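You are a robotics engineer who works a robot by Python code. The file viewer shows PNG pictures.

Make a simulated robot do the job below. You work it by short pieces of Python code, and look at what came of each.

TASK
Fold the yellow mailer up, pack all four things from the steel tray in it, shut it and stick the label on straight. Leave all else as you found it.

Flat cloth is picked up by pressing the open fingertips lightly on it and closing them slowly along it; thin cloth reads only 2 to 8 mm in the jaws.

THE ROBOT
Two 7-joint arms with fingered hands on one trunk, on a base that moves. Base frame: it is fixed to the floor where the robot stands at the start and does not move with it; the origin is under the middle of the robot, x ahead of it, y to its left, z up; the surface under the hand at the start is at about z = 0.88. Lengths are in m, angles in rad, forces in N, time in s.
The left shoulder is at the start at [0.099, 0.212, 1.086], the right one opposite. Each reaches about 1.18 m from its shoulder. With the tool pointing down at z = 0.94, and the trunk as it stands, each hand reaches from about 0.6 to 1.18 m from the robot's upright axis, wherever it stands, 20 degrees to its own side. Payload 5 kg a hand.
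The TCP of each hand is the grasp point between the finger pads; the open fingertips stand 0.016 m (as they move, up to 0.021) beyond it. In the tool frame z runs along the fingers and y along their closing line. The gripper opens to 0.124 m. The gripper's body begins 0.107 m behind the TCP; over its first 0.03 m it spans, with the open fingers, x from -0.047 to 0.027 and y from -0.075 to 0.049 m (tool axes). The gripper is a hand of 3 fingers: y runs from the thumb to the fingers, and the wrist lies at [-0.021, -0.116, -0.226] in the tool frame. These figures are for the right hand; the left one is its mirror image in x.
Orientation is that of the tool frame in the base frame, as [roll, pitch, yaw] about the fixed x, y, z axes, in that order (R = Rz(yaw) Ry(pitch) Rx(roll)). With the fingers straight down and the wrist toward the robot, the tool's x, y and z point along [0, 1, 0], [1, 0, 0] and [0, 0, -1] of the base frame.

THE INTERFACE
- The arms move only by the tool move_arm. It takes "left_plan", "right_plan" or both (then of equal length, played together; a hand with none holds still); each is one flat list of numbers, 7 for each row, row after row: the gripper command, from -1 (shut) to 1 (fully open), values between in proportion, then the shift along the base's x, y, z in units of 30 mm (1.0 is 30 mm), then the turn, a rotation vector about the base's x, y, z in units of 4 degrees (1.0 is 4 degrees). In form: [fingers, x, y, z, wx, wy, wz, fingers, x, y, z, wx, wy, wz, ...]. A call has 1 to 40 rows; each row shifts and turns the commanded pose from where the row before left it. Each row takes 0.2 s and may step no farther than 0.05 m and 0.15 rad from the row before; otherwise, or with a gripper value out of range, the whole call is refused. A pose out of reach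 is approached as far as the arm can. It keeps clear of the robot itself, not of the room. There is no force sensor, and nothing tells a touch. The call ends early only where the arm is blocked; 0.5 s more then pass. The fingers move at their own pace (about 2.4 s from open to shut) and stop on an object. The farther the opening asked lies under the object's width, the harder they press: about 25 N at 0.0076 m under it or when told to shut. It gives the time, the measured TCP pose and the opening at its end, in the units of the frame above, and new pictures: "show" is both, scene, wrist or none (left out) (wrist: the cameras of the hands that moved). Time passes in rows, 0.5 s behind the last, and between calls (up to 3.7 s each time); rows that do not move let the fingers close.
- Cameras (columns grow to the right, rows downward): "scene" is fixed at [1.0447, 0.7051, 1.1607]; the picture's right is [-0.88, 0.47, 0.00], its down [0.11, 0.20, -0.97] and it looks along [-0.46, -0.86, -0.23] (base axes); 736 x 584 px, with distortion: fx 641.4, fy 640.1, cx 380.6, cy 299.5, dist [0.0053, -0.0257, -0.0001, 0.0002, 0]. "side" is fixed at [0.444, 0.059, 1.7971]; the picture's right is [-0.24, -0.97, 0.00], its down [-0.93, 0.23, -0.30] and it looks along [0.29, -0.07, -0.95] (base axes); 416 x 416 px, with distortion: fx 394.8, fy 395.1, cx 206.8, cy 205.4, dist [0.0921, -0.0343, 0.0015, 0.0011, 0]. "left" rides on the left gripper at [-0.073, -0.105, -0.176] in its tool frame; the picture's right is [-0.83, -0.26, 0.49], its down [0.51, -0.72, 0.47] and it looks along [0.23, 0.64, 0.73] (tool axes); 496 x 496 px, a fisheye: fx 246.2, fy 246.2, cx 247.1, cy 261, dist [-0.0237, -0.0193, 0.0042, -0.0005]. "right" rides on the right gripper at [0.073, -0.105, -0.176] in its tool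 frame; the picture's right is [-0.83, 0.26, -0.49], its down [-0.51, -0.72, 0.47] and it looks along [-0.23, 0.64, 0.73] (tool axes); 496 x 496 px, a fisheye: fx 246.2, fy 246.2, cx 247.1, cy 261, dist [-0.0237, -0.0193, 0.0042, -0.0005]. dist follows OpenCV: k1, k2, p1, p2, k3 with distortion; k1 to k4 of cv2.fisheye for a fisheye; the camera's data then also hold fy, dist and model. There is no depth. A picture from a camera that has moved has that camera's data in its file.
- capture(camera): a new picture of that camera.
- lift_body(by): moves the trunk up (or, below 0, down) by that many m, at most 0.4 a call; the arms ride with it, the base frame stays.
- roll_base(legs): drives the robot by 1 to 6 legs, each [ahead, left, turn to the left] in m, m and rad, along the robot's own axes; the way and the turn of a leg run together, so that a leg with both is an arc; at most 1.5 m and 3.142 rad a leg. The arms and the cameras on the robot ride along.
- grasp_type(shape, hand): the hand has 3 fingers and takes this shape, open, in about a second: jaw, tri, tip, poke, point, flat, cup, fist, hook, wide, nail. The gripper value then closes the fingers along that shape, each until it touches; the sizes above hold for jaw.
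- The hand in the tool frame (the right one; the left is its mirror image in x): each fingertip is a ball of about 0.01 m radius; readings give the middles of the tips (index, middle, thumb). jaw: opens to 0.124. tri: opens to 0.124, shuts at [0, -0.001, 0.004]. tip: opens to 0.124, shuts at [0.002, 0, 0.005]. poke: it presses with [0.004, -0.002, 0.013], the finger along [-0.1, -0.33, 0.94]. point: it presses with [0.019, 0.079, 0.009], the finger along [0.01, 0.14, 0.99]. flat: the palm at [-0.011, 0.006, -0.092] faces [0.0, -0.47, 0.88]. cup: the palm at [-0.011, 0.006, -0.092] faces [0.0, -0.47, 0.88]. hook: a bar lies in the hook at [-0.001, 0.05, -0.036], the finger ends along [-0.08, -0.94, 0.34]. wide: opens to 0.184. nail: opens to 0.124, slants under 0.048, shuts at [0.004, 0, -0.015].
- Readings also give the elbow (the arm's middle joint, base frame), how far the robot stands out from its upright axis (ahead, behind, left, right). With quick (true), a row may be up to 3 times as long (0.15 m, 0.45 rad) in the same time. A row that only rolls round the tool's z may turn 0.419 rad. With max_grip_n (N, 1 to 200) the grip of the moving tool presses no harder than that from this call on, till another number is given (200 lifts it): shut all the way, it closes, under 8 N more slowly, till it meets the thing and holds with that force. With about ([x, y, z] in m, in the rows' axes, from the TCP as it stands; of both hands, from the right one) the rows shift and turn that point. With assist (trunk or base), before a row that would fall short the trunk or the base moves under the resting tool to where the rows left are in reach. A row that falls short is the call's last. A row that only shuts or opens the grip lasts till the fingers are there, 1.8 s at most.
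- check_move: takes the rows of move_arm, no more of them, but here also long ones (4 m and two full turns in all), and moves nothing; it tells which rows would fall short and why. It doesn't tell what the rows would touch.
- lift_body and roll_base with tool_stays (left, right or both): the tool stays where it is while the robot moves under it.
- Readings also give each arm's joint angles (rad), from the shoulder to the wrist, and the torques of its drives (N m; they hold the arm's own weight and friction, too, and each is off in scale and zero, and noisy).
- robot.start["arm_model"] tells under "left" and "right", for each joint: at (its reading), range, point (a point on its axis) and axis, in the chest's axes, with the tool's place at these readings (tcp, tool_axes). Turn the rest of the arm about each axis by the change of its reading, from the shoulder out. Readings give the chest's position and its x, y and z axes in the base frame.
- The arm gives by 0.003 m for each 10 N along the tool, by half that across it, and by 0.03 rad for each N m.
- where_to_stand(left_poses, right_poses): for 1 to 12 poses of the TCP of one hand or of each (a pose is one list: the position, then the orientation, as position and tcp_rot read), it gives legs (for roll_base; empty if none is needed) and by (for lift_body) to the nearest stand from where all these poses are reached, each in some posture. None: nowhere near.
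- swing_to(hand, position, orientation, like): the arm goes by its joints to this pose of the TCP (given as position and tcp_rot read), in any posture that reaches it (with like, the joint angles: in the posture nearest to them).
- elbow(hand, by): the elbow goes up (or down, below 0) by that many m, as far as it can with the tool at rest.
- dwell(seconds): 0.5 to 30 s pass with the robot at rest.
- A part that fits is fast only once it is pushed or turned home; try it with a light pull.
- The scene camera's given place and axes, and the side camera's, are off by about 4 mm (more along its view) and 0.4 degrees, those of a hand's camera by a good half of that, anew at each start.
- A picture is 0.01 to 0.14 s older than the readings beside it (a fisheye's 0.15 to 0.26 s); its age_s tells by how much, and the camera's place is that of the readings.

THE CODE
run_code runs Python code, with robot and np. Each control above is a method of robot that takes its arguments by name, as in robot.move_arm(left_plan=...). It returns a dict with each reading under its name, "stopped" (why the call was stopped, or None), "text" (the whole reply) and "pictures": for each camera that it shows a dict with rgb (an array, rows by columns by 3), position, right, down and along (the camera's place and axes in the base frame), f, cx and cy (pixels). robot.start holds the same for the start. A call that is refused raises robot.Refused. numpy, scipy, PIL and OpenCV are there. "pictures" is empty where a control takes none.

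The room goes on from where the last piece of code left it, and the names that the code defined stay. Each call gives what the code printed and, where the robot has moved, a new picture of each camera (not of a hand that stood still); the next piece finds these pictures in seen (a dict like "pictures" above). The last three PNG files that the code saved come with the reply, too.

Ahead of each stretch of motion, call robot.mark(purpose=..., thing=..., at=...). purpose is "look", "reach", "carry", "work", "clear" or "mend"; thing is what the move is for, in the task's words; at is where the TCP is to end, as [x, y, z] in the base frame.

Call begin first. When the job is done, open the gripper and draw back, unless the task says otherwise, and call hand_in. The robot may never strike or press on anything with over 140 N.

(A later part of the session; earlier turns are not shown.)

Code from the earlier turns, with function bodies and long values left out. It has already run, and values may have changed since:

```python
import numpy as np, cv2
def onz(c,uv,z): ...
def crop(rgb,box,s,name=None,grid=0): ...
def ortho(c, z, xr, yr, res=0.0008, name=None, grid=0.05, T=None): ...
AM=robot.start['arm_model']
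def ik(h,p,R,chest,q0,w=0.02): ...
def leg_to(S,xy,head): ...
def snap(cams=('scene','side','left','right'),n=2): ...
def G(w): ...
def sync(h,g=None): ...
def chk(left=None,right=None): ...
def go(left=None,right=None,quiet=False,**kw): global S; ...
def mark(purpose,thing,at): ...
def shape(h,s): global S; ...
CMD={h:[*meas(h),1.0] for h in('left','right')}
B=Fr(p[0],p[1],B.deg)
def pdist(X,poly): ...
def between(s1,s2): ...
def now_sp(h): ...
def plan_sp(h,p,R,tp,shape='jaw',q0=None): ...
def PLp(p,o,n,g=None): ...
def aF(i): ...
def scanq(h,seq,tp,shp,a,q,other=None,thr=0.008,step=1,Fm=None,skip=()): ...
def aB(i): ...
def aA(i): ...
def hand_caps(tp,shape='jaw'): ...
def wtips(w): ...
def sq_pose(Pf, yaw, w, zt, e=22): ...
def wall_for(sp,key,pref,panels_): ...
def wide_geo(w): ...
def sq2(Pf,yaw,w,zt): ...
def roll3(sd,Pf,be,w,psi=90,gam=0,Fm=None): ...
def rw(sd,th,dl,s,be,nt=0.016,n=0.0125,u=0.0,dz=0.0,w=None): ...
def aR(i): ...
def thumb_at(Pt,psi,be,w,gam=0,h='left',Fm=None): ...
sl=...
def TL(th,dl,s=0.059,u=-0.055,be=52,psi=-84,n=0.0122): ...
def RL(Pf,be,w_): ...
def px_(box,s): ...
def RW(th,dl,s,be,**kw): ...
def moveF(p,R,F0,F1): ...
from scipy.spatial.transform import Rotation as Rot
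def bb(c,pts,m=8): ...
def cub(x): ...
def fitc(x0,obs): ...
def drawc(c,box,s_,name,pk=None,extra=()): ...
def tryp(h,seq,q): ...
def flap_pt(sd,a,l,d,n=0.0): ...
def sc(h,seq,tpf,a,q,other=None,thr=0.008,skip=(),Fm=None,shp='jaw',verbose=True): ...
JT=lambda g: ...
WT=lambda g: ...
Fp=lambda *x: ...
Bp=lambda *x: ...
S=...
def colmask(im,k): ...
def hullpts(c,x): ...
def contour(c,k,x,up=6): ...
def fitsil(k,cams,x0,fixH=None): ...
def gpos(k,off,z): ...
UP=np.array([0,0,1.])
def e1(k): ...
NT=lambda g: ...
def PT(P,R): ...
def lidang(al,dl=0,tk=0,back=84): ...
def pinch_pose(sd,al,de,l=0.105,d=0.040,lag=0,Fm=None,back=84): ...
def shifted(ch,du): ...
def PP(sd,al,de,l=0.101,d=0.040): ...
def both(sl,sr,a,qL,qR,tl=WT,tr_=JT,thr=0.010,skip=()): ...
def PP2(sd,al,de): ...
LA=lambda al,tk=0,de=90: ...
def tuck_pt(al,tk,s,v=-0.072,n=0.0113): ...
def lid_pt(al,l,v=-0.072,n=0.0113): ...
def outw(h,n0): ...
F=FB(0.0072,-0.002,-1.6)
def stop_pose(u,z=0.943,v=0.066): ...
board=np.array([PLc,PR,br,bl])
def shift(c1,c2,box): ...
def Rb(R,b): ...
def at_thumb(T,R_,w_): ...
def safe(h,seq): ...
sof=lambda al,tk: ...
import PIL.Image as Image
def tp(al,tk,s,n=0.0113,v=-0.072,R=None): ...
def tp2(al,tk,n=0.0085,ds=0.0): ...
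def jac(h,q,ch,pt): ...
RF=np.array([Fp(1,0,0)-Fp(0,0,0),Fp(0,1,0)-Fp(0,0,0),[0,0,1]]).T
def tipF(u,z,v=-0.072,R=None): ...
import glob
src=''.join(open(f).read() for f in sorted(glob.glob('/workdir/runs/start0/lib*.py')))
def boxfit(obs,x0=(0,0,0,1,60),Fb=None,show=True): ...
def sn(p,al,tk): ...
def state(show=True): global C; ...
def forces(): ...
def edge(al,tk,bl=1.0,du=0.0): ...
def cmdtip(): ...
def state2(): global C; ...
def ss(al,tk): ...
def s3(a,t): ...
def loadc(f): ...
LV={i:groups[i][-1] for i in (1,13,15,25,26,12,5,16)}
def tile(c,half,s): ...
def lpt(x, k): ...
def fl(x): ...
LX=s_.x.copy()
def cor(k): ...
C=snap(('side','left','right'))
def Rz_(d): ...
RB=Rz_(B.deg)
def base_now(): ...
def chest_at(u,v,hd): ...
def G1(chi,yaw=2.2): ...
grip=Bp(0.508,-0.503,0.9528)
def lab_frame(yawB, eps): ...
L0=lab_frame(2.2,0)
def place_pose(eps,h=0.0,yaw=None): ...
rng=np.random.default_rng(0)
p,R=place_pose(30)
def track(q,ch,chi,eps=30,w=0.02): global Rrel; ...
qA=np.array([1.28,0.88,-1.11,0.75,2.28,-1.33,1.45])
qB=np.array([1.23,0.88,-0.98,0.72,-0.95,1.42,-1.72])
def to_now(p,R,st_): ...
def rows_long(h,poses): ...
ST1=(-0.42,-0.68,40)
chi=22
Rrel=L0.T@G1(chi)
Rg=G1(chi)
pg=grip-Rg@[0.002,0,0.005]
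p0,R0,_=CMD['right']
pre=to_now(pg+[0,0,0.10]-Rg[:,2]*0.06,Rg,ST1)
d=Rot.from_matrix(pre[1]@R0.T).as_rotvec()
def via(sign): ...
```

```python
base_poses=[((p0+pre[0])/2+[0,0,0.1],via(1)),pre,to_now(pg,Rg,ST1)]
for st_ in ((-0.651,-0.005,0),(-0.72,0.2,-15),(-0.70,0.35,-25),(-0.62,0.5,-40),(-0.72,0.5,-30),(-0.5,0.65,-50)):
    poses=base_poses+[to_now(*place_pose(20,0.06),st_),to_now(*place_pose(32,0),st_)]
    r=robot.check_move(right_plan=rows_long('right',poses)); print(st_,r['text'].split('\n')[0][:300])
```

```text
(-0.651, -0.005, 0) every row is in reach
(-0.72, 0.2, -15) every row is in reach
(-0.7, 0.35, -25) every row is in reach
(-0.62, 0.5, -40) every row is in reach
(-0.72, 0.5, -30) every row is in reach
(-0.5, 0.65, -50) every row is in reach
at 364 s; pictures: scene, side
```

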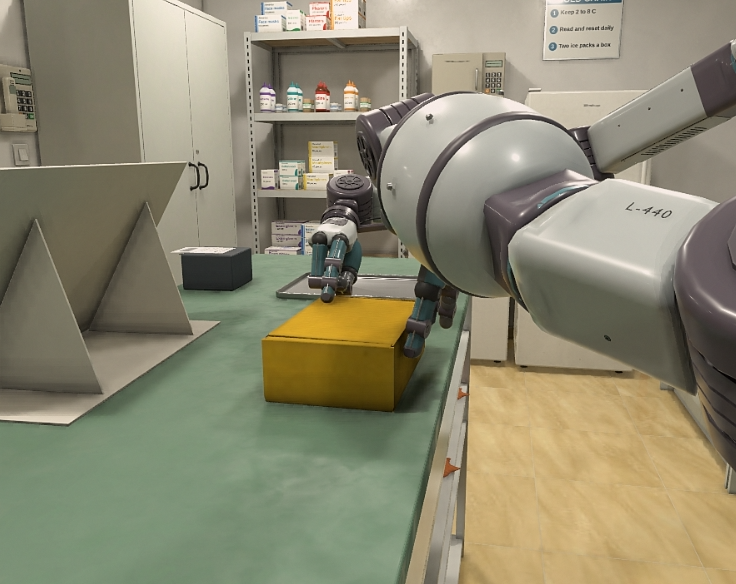

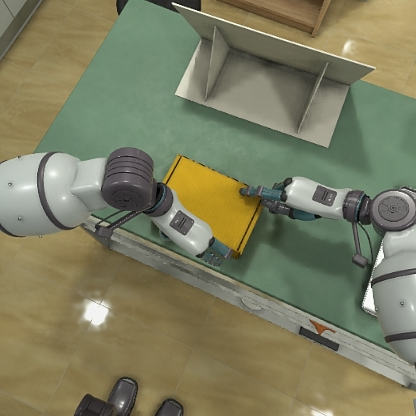

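```python
print('shelf foot',B.inv(onz(C['side'],(313,36),0.0)))
Image.fromarray(LV[1]['rgb']).resize((992,992)).save('a.png')
Image.fromarray(LV[26]['rgb']).resize((992,992)).save('b.png')
for uv in ((297,160),(198,130),(297,190)): print(uv,B.inv(onz(LV[15],uv,0.0)))
```

```text
shelf foot [ 1.3774 -0.0066 -0.    ]
(297, 160) [ 2.8159 -1.2302  0.    ]
(198, 130) [ 2.157  -0.0817  0.    ]
(297, 190) [ 2.1357 -1.2562  0.    ]
at 364 s; pictures: a.png, b.png
```

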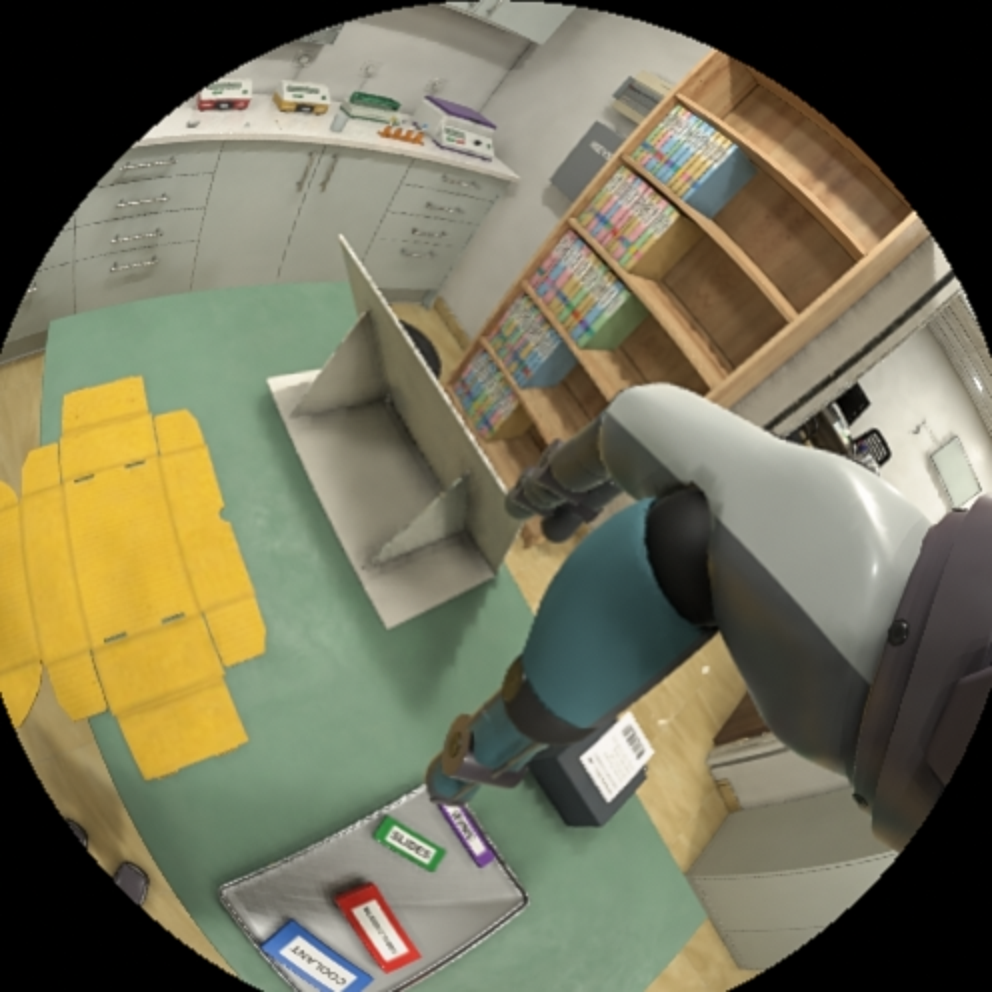

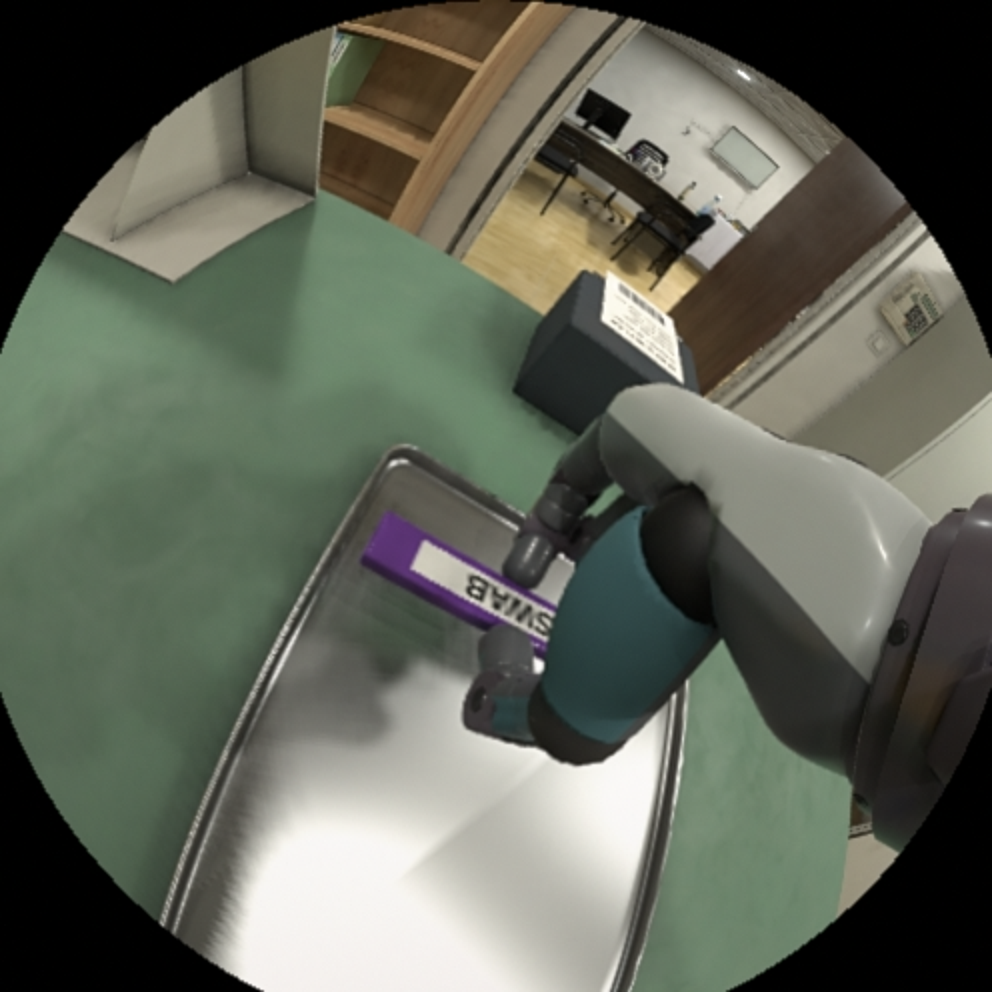

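```python
pR,RR,_=CMD['right']; pL,RL_,gL=CMD['left']
U,Vv=RF[:,0],RF[:,1]
s1=[(pR-UP*0.0027,RR,1)]
mark('work','yellow mailer: lid',s1[-1][0]); go(right=s1)
Cx=snap(('scene',)); crop(Cx['scene']['rgb'],(250,285,410,365),8,'a.png',10)
sr=[(pR+UP*0.018,RR,1),(pR+UP*0.055-Vv*0.02,RR,1),(pR+UP*0.088-Vv*0.052,RR,1)]
sl=[(pL-U*0.008+UP*0.012,RL_,gL),(pL-U*0.008+UP*0.052,RL_,gL),(pL+UP*0.09+Vv*0.025,RL_,gL)]
r=chk(left=sl,right=sr)
mark('clear','yellow mailer',sr[-1][0]); go(left=sl,right=sr)
C=snap(('scene','side'),4); crop(C['scene']['rgb'],(250,285,410,365),8,'b.png',10)
ortho(C['side'],0.957,(-0.12,0.12),(-0.16,0.16),0.0003,'c.png',0.02,T=F)
```

```text
Traceback (most recent call last):
  File "code230", line 4, in <module>
    mark('work','yellow mailer: lid',s1[-1][0]); go(right=s1)
                                                 ~~^^^^^^^^^^
TypeError: 'list' object is not callable
at 364 s; pictures: none, as the robot has not moved
```

```python
import re,ast
bad=[]
for f in sorted(glob.glob('/workdir/runs/start0/lib*.py')):
    t=open(f).read()
    for n in ast.parse(t).body:
        if isinstance(n,(ast.FunctionDef,ast.ClassDef)):
            g=globals().get(n.name)
            if not callable(g): bad.append((n.name,f,ast.get_source_segment(t,n)))
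            elif hasattr(g,'__code__') and g.__code__.co_filename.startswith('code') and int(re.sub(r'\D','',g.__code__.co_filename) or 0)>=180: print('redefined lately:',n.name)
for b in bad: print(b[0],b[1]); print(b[2])
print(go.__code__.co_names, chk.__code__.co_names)
```

```text
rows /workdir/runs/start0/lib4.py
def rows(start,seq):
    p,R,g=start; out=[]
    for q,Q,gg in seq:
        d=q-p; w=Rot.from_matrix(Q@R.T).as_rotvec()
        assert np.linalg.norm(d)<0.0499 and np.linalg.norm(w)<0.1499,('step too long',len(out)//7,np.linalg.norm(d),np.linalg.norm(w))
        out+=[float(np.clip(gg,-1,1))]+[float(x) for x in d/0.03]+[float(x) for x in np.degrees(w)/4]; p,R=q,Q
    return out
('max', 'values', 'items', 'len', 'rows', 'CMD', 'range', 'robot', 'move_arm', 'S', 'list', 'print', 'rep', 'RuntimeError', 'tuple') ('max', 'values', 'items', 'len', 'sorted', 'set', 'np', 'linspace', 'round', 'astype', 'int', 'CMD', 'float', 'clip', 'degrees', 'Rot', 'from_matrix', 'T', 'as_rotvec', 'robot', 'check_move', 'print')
at 364 s; pictures: none, as the robot has not moved
```

```python
exec(bad[0][2])
mine=set('W V L A U P R x st lo keys fs grip pre rg HL HW L0 LC LV LX RB RF RG AA E0 P0 Vv Qh Rg Rs Cs Cx rng sols poses edge tp ss s3 sn cor tile via track state chi pg pk groups tiles obs al tk ch dt J f t a q p o d e m i j k r s_ sp idx src bad cov'.split())
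import dis
for n,g in list(globals().items()):
    if callable(g) and hasattr(g,'__code__'):
        fn=g.__code__.co_filename
        if fn.startswith('code') and int(re.sub(r'\D','',fn) or 0)>=180: continue
        def gl(co):
            s={i_.argval for i_ in dis.get_instructions(co) if i_.opname=='LOAD_GLOBAL'}
            for c_ in co.co_consts:
                if hasattr(c_,'co_code'): s|=gl(c_)
            return s
        if getattr(g,'__globals__',None) is globals():
            u_=gl(g.__code__)&mine
            if u_: print(n,fn,u_)
```

```text
tryp code138 {'ch'}
stop_pose code171 {'Rs'}
at 364 s; pictures: none, as the robot has not moved
```

```python
pR,RR,_=CMD['right']; pL,RL_,gL=CMD['left']
U,Vv=RF[:,0],RF[:,1]
s1=[(pR-UP*0.0027,RR,1)]
mark('work','yellow mailer: lid',s1[-1][0]); go(right=s1)
Cx=snap(('scene',)); crop(Cx['scene']['rgb'],(250,285,410,365),8,'a.png',10)
sr=[(pR+UP*0.018,RR,1),(pR+UP*0.055-Vv*0.02,RR,1),(pR+UP*0.088-Vv*0.052,RR,1)]
sl=[(pL-U*0.008+UP*0.012,RL_,gL),(pL-U*0.008+UP*0.052,RL_,gL),(pL+UP*0.09+Vv*0.025,RL_,gL)]
mark('clear','yellow mailer',sr[-1][0]); go(left=sl,right=sr)
C=snap(('scene','side'),4); crop(C['scene']['rgb'],(250,285,410,365),8,'b.png',10)
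ortho(C['side'],0.957,(-0.12,0.12),(-0.16,0.16),0.0003,'c.png',0.02,T=F)
```

```text
t 364.4
right tcp [ 0.078  -0.135   0.9239] err mm [ 0.  -0.7  1. ] rot [ 0.5  0.3 -0.1] w 0.0 point
   tips [[0.062, -0.0665, 0.9608], [0.091, -0.1759, 0.98], [0.0552, -0.1185, 0.97]] tool [[0.0182, 0.0773, 0.0001], [-0.0138, -0.0088, -0.0687], [0.0236, 0.0358, -0.0329]]
   q [1.201, 0.773, -1.114, 1.333, 2.288, -1.049, -1.452] tq [40.87, 14.24, 17.85, 6.59, 0.92, -0.49, 0.0]
t 366.1
left tcp [-0.0847  0.02    1.033 ] err mm [-1.2 -0.2  0.2] rot [-0.1 -0.   0.1] w 0.1228 wide
   tips [[-0.1017, -0.0477, 1.0275], [-0.078, -0.0522, 1.0296], [-0.0749, 0.0916, 1.031]] tool [[-0.0085, 0.0694, 0.0047], [0.0156, 0.0708, 0.0052], [0.0002, -0.0722, 0.0019]]
   q [1.192, 0.682, -0.946, 2.005, 1.473, -1.332, -0.639] tq [33.64, 9.12, 16.01, 6.5, 0.45, 1.37, 0.22]
right tcp [ 0.076  -0.1883  1.014 ] err mm [-0.6 -2.1  0.4] rot [-0.1  0.1 -0.1] w 0.0 point
   tips [[0.0597, -0.1196, 1.0507], [0.0887, -0.2287, 1.0705], [0.0529, -0.1714, 1.0599]] tool [[0.0183, 0.0774, -0.0004], [-0.0138, -0.0088, -0.0687], [0.0236, 0.0358, -0.0329]]
   q [1.285, 0.883, -1.089, 1.408, 2.323, -1.122, -1.372] tq [41.04, 13.82, 19.86, 7.41, 1.39, -0.21, 0.16]
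at 366 s; pictures: scene, right, left, side, a.png, b.png, c.png
```

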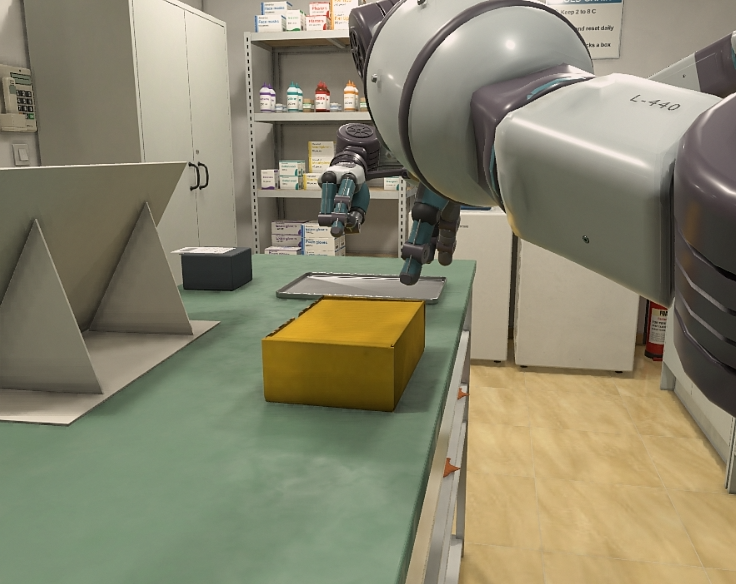

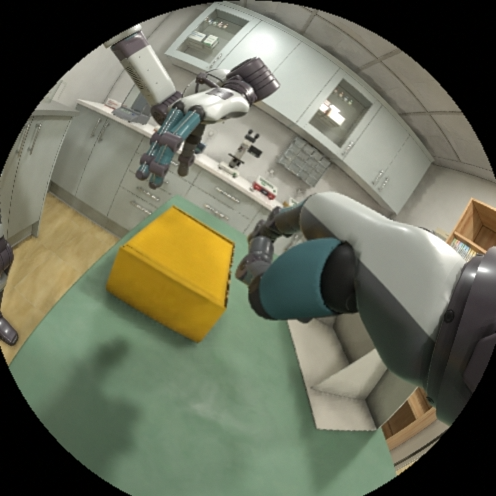

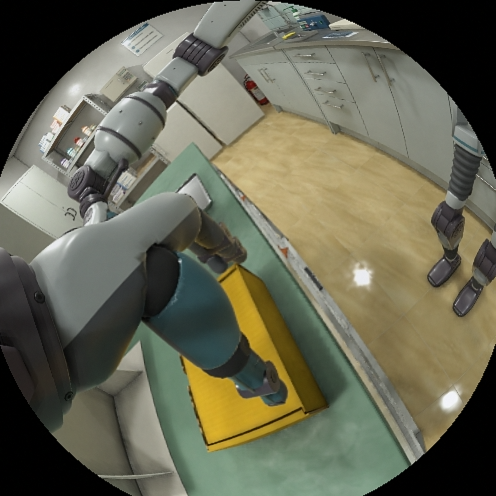

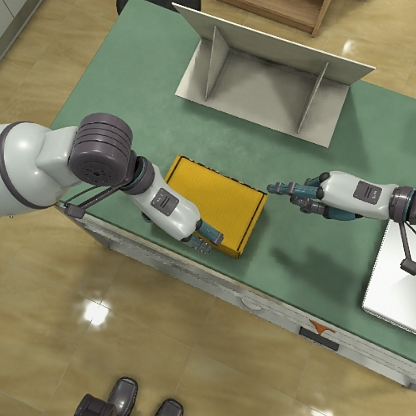

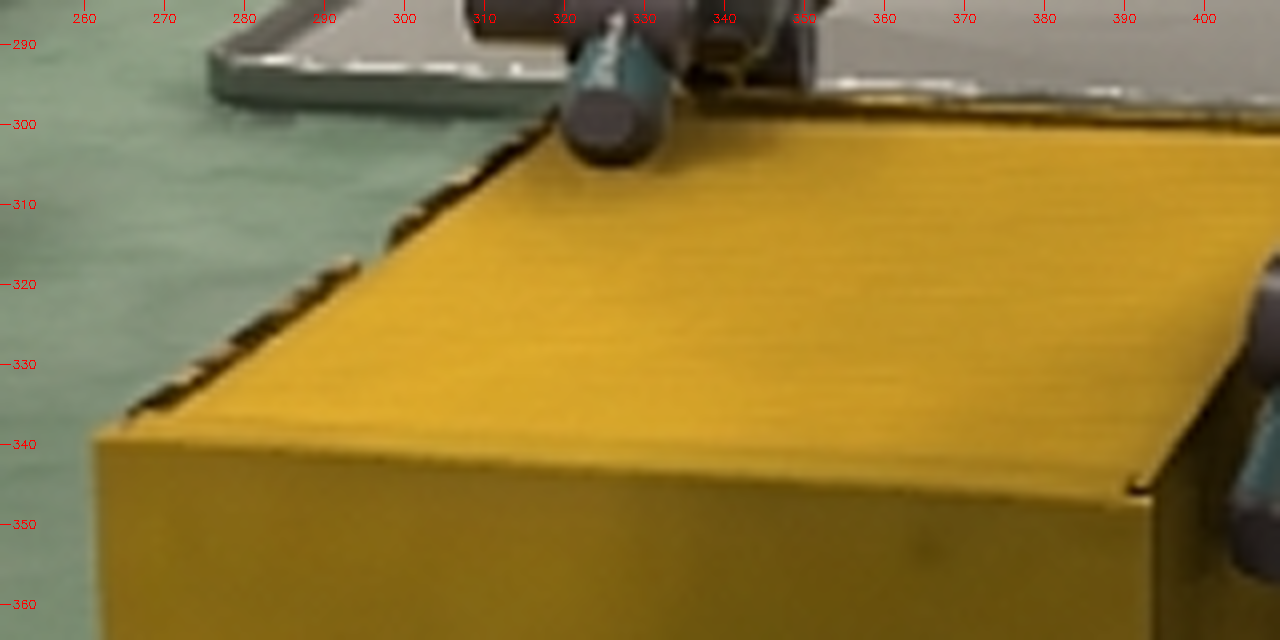

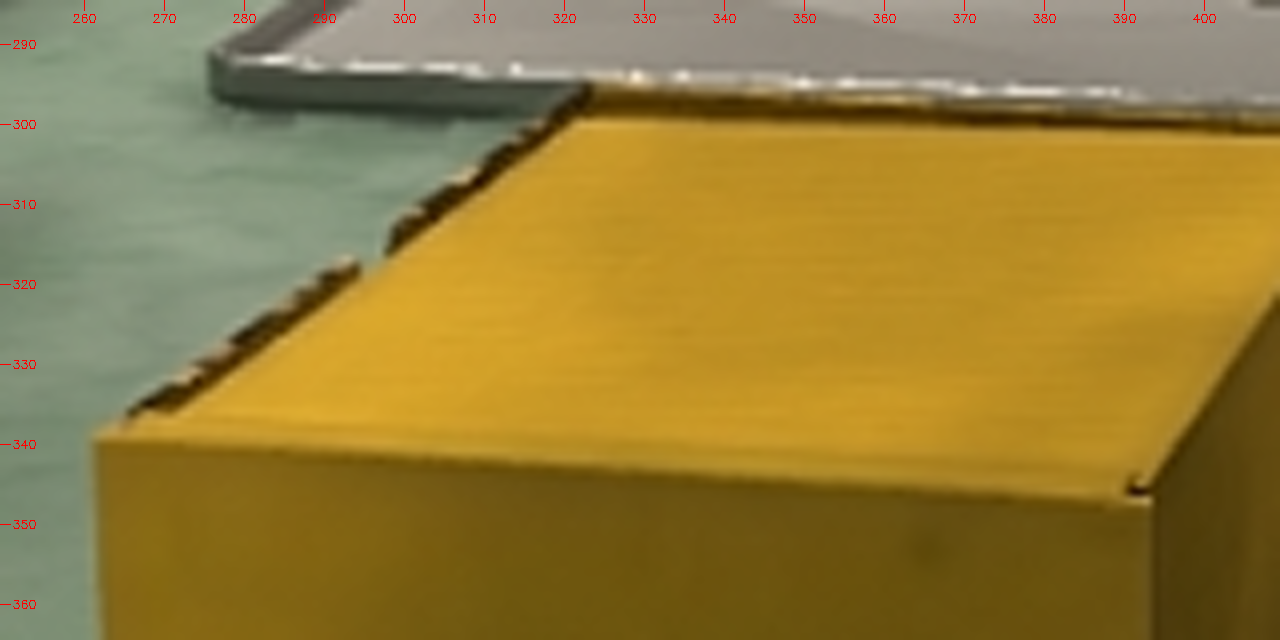

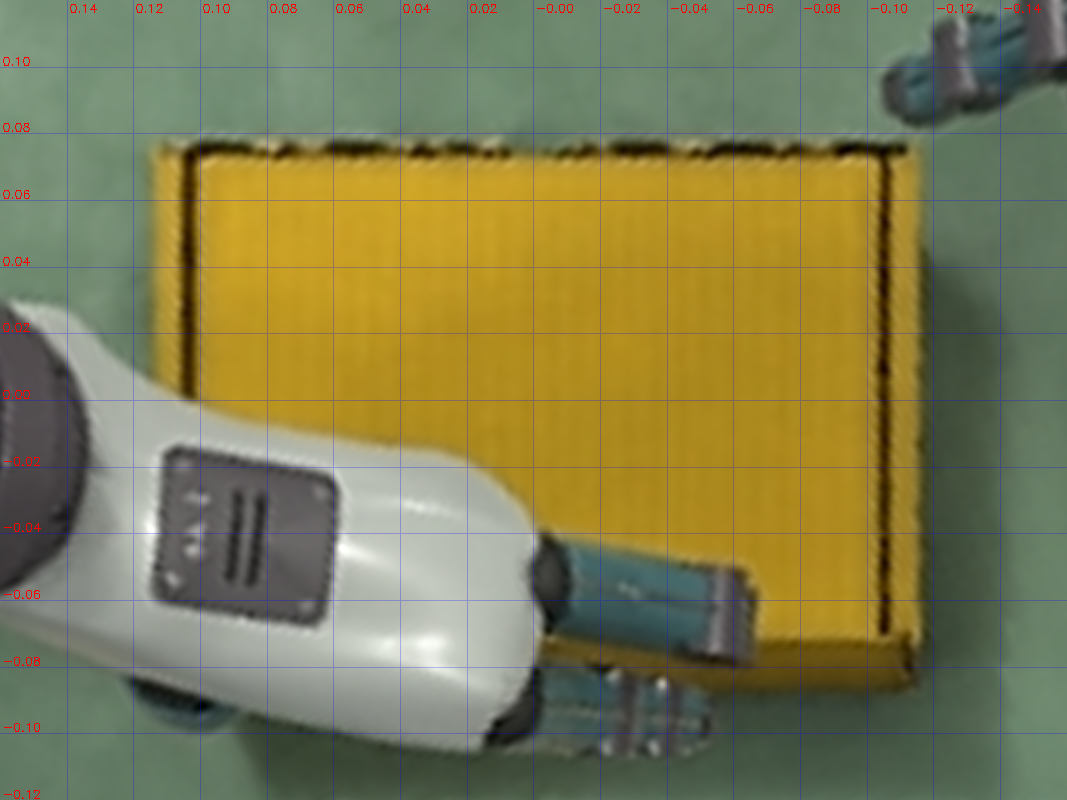

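```python
mark('reach','label',pg)
shape('right','tip'); shape('left','point')
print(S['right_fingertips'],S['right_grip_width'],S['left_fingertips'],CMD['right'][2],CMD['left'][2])
C=snap(('scene','side','right','left'))
crop(C['right']['rgb'],(180,170,420,410),4,'a.png',20)
crop(C['side']['rgb'],(240,140,416,260),7,'b.png',20)
crop(C['scene']['rgb'],(290,110,410,290),6,'c.png',20)
i=src.find('def hand_caps('); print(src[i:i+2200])
```

```text
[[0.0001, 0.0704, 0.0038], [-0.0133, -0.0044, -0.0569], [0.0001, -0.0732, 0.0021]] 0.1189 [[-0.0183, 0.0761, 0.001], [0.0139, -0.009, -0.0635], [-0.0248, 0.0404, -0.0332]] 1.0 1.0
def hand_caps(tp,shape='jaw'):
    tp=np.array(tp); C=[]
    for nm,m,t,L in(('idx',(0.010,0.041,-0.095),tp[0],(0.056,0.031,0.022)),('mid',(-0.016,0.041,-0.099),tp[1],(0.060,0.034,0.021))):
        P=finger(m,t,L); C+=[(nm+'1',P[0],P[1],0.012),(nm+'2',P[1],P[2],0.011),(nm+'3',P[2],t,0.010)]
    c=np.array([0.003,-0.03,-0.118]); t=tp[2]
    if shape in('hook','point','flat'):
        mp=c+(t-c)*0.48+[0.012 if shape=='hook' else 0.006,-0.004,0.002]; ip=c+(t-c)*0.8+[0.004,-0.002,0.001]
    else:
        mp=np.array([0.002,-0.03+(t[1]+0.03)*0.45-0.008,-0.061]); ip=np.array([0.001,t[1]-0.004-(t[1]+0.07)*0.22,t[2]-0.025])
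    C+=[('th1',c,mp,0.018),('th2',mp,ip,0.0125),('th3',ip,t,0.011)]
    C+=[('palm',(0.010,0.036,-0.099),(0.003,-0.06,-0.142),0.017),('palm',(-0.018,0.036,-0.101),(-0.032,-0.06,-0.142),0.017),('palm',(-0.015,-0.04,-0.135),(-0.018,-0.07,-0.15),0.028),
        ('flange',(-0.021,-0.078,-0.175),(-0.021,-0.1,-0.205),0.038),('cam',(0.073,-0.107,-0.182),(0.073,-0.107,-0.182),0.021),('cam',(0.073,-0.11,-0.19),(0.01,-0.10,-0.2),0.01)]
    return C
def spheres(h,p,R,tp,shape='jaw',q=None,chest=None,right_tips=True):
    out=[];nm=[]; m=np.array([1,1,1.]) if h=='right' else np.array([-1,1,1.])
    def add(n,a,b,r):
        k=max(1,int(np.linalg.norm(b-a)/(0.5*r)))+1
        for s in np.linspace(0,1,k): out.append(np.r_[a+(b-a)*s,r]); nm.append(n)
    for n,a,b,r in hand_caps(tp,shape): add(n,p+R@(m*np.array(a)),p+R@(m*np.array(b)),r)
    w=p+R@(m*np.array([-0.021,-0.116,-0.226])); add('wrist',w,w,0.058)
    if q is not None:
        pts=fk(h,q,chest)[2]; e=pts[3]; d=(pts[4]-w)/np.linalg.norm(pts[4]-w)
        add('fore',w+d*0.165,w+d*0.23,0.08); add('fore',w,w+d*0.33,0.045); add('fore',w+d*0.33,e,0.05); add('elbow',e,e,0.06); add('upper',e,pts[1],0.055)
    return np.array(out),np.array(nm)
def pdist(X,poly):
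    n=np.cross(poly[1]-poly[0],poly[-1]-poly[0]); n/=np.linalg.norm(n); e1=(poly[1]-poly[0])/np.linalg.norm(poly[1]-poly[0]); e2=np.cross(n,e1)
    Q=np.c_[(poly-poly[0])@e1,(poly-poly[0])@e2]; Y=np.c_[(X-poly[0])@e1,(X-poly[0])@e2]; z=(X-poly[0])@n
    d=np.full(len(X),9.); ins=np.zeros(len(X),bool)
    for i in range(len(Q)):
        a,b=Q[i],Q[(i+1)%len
at 369 s; pictures: scene, right, left, side, a.png, b.png, c.png
```

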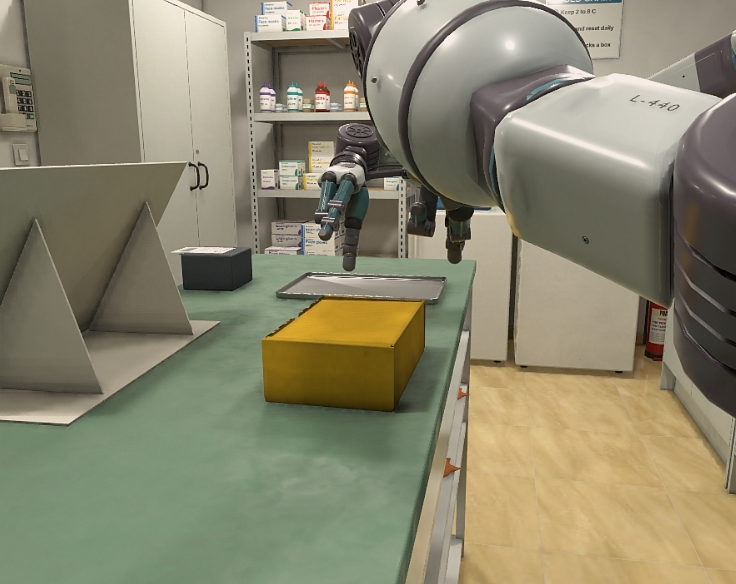

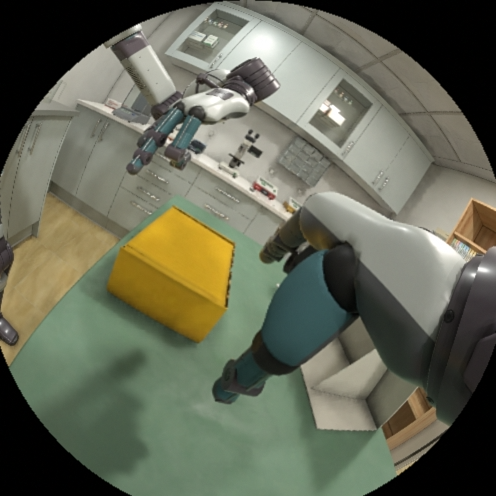

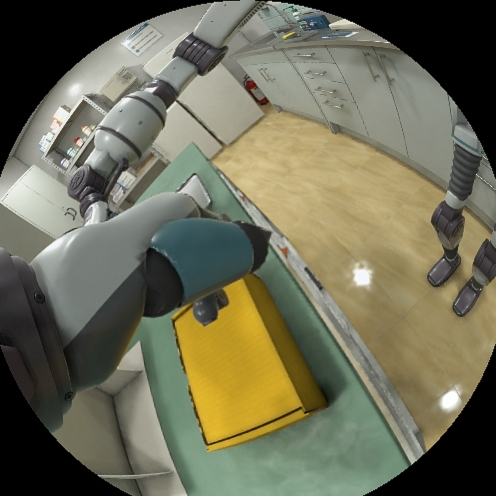

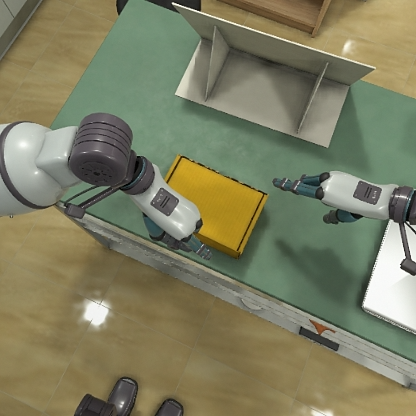

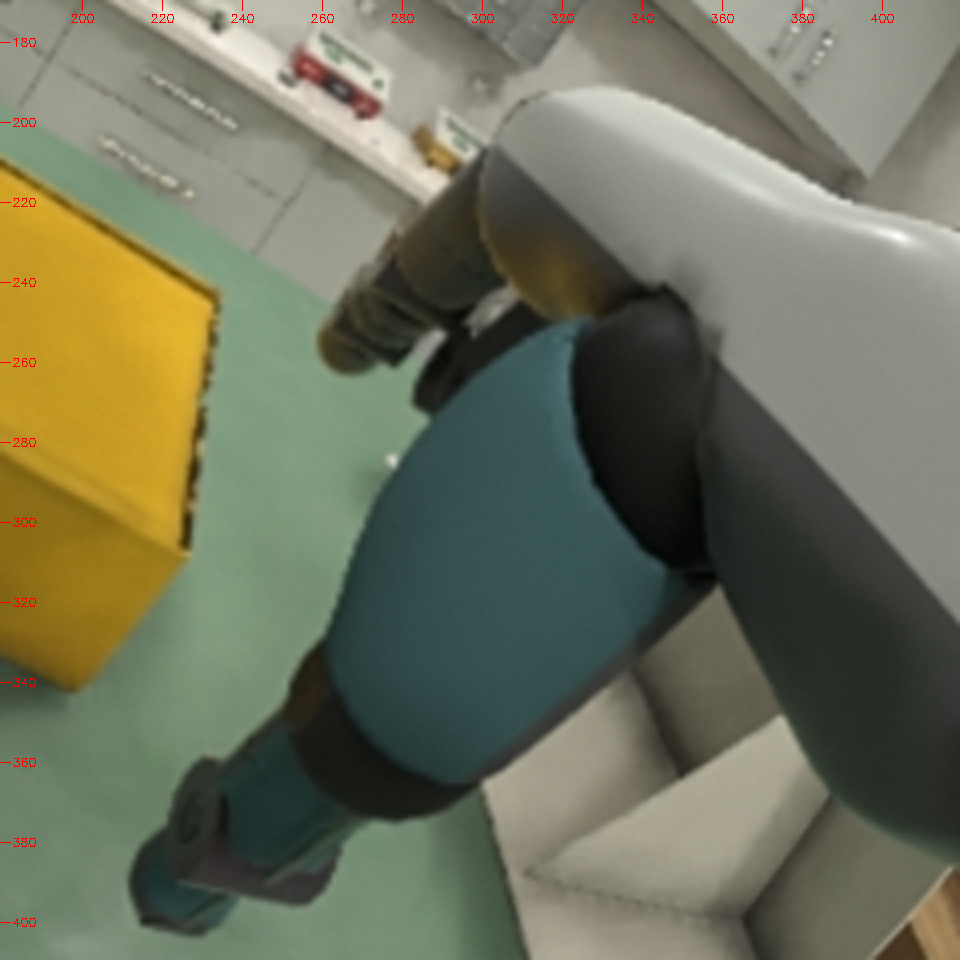

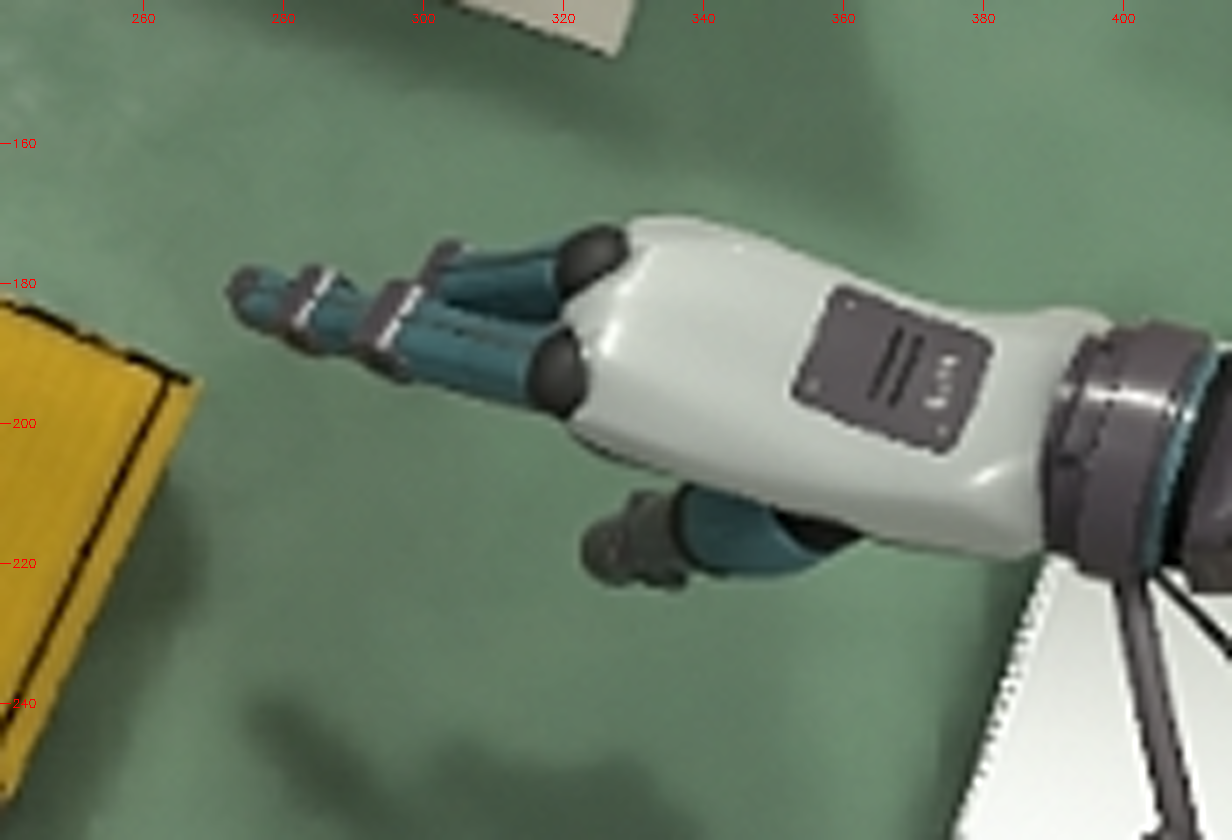

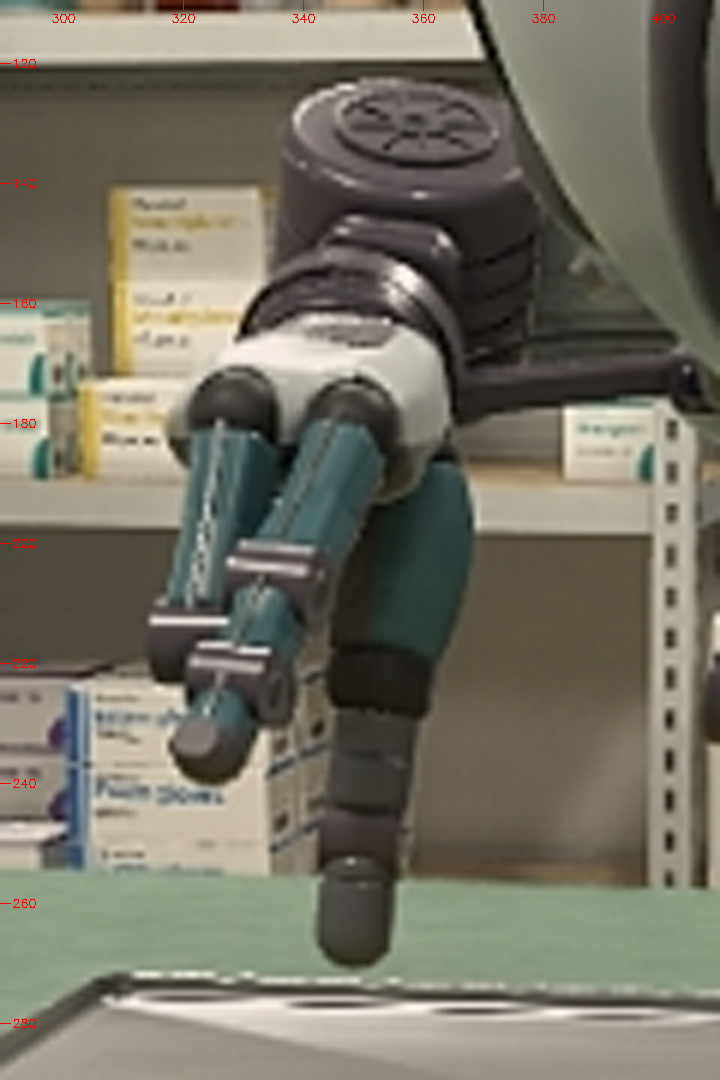

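```python
def TT(g):
    w=0.124*(g+1)/2
    return [[0.001,0.0095+w/2,0.004],[-0.0133,-0.0044,-0.0569],[0.001,-0.011-w/2,0.003]]
chi=26; ST1=(-0.41,-0.68,42)
Lc=Bp(LX[0],LX[1],LX[2]); L0=lab_frame(LX[3],0)
prel=np.array([LX[4]-0.0105,-0.009,0]); CT=np.array([0.002,0,0.005])
Rg=G1(chi,LX[3]); pg=Lc+L0@prel-Rg@CT; Rrel=L0.T@Rg
print('grasp TCP in B',B.inv(pg))
preW=(pg+UP*0.10+L0@[0.035,-0.02,0],Rg)
pre=to_now(*preW,ST1); print('pre now',B.inv(pre[0]))
p0,R0,_=CMD['right']; WR=np.array([-0.021,-0.116,-0.226])
d=Rot.from_matrix(pre[1]@R0.T).as_rotvec(); an=np.linalg.norm(d); axh=R0@(-WR)
w_=d if d@axh>0 else -d/an*(2*np.pi-an); print(np.degrees(np.linalg.norm(w_)))
N=24; gO=G(0.036); seq=[]
for k in range(1,N+1):
    t=k/N; t=0.88*t+0.12*(3*t*t-2*t**3)
    R=Rot.from_rotvec(w_*t).as_matrix()@R0; wp=(p0+R0@WR)*(1-t)+(pre[0]+pre[1]@WR)*t+UP*0.03*np.sin(np.pi*t)
    seq.append((wp-R@WR,R,max(gO,1-k*0.2)))
seq=safe('right',seq); print(len(seq))
q=np.array(S['right_joint angles']); spL=now_sp('left')
for k,(p,R,g) in enumerate(seq):
    sp,q=plan_sp('right',p,R,TT(g),'tip',q)
    if k%3==0 or k==len(seq)-1:
        X,nm=sp; cam=(X[nm=='cam'],nm[nm=='cam']); fo=(X[nm=='fore'],nm[nm=='fore'])
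        print(k,q.round(2),B.inv(p).round(3),'low',round((X[:,2]-X[:,3]).min(),3),'sign',round((pdist(X[:,:3],board)-X[:,3]).min(),2),between(cam,fo)[2],between(sp,spL)[2])
r=chk(right=seq)
print(ik('right',pg,Rg,chest_at(*ST1),q)[:4])
```

```text
grasp TCP in B [ 0.5094 -0.5162  0.9528]
pre now [ 0.1648 -0.5272  1.0528]
185.9117677836091
24
0 [ 1.3   0.9  -1.1   1.4   2.35 -1.12 -1.27] [ 0.075 -0.196  1.022] low 0.977 sign 0.21 -12 181
3 [ 1.33  0.94 -1.13  1.37  2.42 -1.12 -0.94] [ 0.074 -0.228  1.049] low 1.016 sign 0.19 -11 223
6 [ 1.38  0.98 -1.19  1.32  2.48 -1.12 -0.59] [ 0.081 -0.263  1.074] low 1.055 sign 0.19 -11 258
9 [ 1.43  1.01 -1.23  1.25  2.51 -1.14 -0.22] [ 0.094 -0.303  1.094] low 1.082 sign 0.19 -11 293
12 [ 1.46  1.03 -1.27  1.17  2.51 -1.18  0.17] [ 0.112 -0.347  1.104] low 1.077 sign 0.21 -11 313
15 [ 1.49  1.04 -1.33  1.06  2.51 -1.23  0.53] [ 0.132 -0.395  1.101] low 1.059 sign 0.25 -11 313
18 [ 1.53  1.02 -1.39  0.94  2.51 -1.31  0.87] [ 0.149 -0.445  1.088] low 1.034 sign 0.29 -11 313
21 [ 1.56  0.99 -1.45  0.78  2.51 -1.42  1.18] [ 0.161 -0.495  1.068] low 1.004 sign 0.33 -11 313
23 [ 1.57  0.95 -1.49  0.65  2.51 -1.5   1.36] [ 0.165 -0.527  1.053] low 0.987 sign 0.35 -11 313
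check: every row is in reach
right fingertips at the last pose, as now bent (base frame): [[0.501, -0.515, 0.982], [0.446, -0.542, 1.057], [0.501, -0.516, 1.126]]
(array([ 1.4069,  0.9355, -1.4308,  0.7143,  2.5173, -1.3705,  1.3051]), np.float64(3.9487736638586916e-06), np.float64(0.0010447102037121135), np.float64(0.3450624153182775))
at 369 s; pictures: scene, side
```

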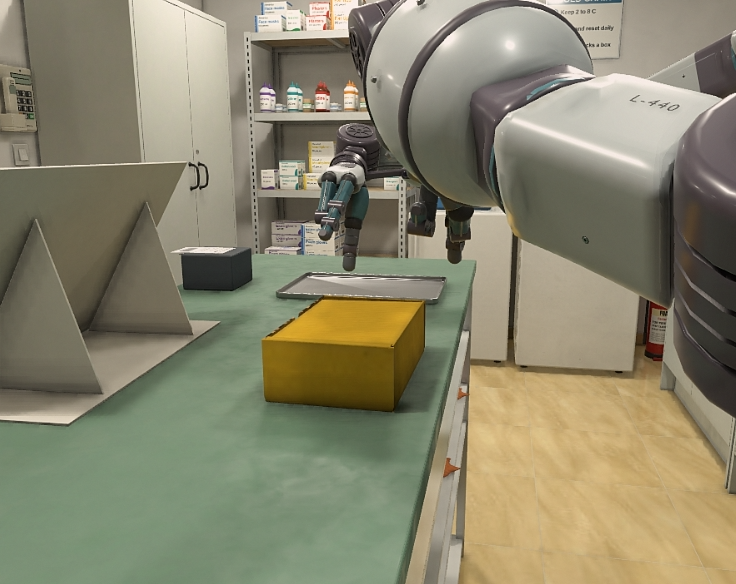

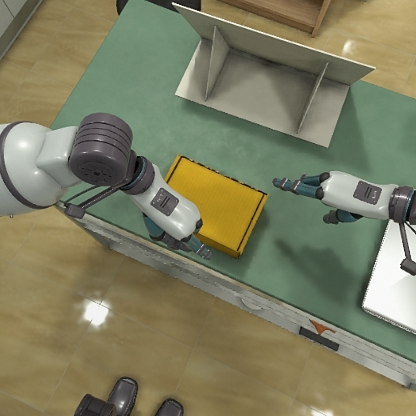

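```python
mark('reach','label',seq[-1][0])
go(right=seq)
i=src.find('def leg_to('); print(src[i:i+600])
C=snap(('scene','right'))
print(S['stands out'])
```

```text
t 374.5
right tcp [ 0.1647 -0.5286  1.0528] err mm [-0.1 -1.4  0. ] rot [-0.   0.2 -0.2] w 0.0353 tip
   tips [[0.1664, -0.5238, 1.0241], [0.1387, -0.5809, 1.0573], [0.1653, -0.5259, 1.0819]] tool [[0.0006, 0.0287, 0.005], [-0.0133, -0.0044, -0.0569], [-0.0002, -0.0291, 0.0027]]
   q [1.559, 0.946, -1.457, 0.635, 2.491, -1.51, 1.367] tq [43.49, 12.04, 14.01, 1.08, 1.18, -0.91, -0.29]

[0.85, 0.26, 0.583, 0.823]
at 375 s; pictures: scene, right, side
```

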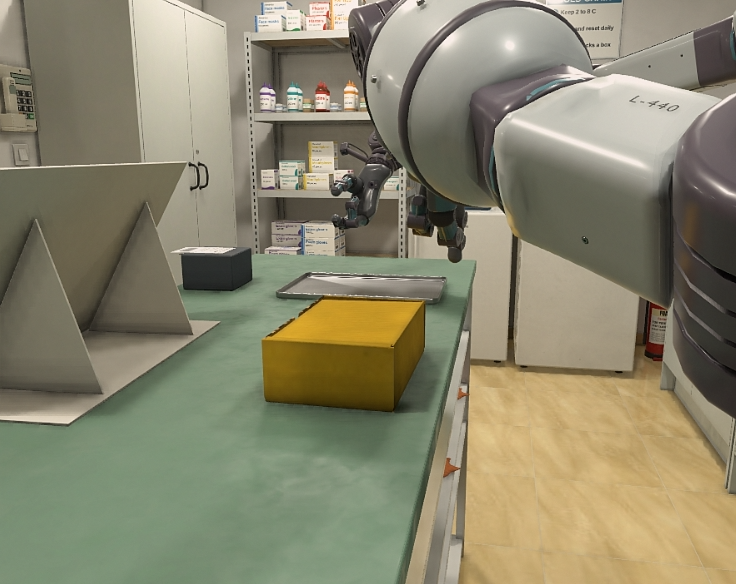

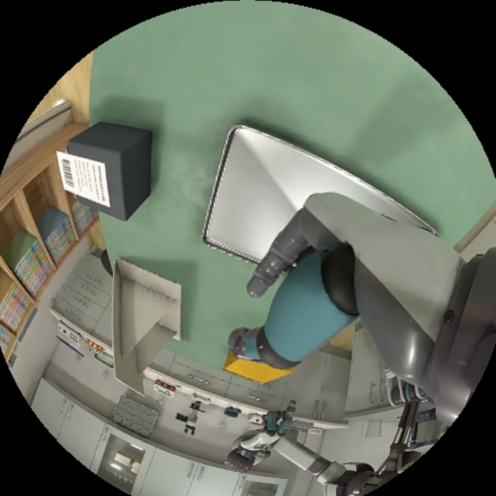

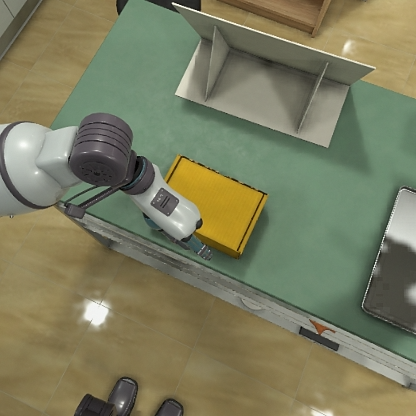

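```python
LV['a']=snap(('right',),4)['right']
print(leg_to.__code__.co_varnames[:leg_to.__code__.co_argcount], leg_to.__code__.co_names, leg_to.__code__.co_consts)
tgt=Bp(ST1[0],ST1[1],0)
leg=leg_to(S,tgt[:2],np.radians(B.deg+ST1[2])); print(leg)
o,h0=base_now()
def arc_pose(leg,t):
    a,l,w=leg; th=w*t
    if abs(w)<1e-6: return np.array([a*t,l*t,0]),0
    return np.array([(a*np.sin(th)-l*(1-np.cos(th)))/w,(a*(1-np.cos(th))+l*np.sin(th))/w,0]),np.degrees(th)
lg=np.array(leg).ravel()
def blockdist(X):
    Y=(X[:,:3]-Lc)@L0; d=np.stack([np.maximum(0,np.maximum(-LX[6]-Y[:,0],Y[:,0]-LX[4])),np.maximum(0,np.abs(Y[:,1])-LX[8]),np.maximum(0,Y[:,2])],1)
    return (np.linalg.norm(d,axis=1)-X[:,3]).min()
for t in np.linspace(0,1,9):
    dp,dh=arc_pose(lg,t); o2=o+Rz_(h0)@dp; out=[]
    for h in ('left','right'):
        X=now_sp(h)[0].copy(); X[:,:3]=(X[:,:3]-o)@Rz_(dh).T+o2
        out+=[round((pdist(X[:,:3],board)-X[:,3]).min(),3),round(blockdist(X),3),round((X[:,2]-X[:,3]).min(),3)]
    print(round(t,2),B.inv(o2).round(3),round(dh),out)
```

```text
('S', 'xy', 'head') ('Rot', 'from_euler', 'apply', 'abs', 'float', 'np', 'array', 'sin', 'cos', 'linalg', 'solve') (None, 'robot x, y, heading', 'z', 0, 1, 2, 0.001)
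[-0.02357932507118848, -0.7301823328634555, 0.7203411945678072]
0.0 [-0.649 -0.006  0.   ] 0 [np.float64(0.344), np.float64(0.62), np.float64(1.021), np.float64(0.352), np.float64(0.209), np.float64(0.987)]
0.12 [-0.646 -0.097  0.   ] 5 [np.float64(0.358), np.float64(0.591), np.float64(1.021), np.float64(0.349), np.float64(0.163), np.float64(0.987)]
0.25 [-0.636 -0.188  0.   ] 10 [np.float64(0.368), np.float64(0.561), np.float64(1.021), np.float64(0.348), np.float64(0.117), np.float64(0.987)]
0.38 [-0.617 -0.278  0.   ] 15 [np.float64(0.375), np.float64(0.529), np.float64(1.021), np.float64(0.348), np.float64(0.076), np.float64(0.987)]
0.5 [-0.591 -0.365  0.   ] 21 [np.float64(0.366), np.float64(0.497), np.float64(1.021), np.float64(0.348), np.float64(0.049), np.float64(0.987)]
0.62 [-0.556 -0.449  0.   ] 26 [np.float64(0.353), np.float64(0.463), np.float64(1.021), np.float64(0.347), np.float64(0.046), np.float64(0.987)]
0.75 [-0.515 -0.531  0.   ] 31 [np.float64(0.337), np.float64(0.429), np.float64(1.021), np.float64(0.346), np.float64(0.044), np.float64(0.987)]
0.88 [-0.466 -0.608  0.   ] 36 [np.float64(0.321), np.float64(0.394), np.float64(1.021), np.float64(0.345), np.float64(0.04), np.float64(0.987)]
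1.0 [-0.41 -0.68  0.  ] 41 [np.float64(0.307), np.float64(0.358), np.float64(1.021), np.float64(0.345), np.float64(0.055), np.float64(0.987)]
at 375 s; pictures: none, as the robot has not moved
```

```python
mark('reach','label',preW[0])
S=robot.roll_base(legs=[[float(v) for v in lg]])
print(S['stopped'],S['time_s'],B.inv(np.r_[S['robot x, y, heading'][:2],0]),np.degrees(S['robot x, y, heading'][2])-B.deg)
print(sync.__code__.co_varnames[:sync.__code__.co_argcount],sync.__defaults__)
sync()
print(B.inv(CMD['right'][0]),B.inv(preW[0]),np.degrees(Rot.from_matrix(CMD['right'][1]@Rg.T).as_rotvec()),CMD['right'][2],S['right_joint angles'])
C=snap(('scene','right'),4); LV['b']=C['right']
crop(C['scene']['rgb'],(120,170,280,300),8,'a.png',10)
crop(C['right']['rgb'],(120,90,400,370),4,'b.png',20)
```

```text
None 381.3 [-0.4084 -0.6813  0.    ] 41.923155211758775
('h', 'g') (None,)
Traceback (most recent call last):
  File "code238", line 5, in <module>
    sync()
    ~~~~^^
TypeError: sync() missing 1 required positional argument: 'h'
at 381 s; pictures: scene, right, left, side
```

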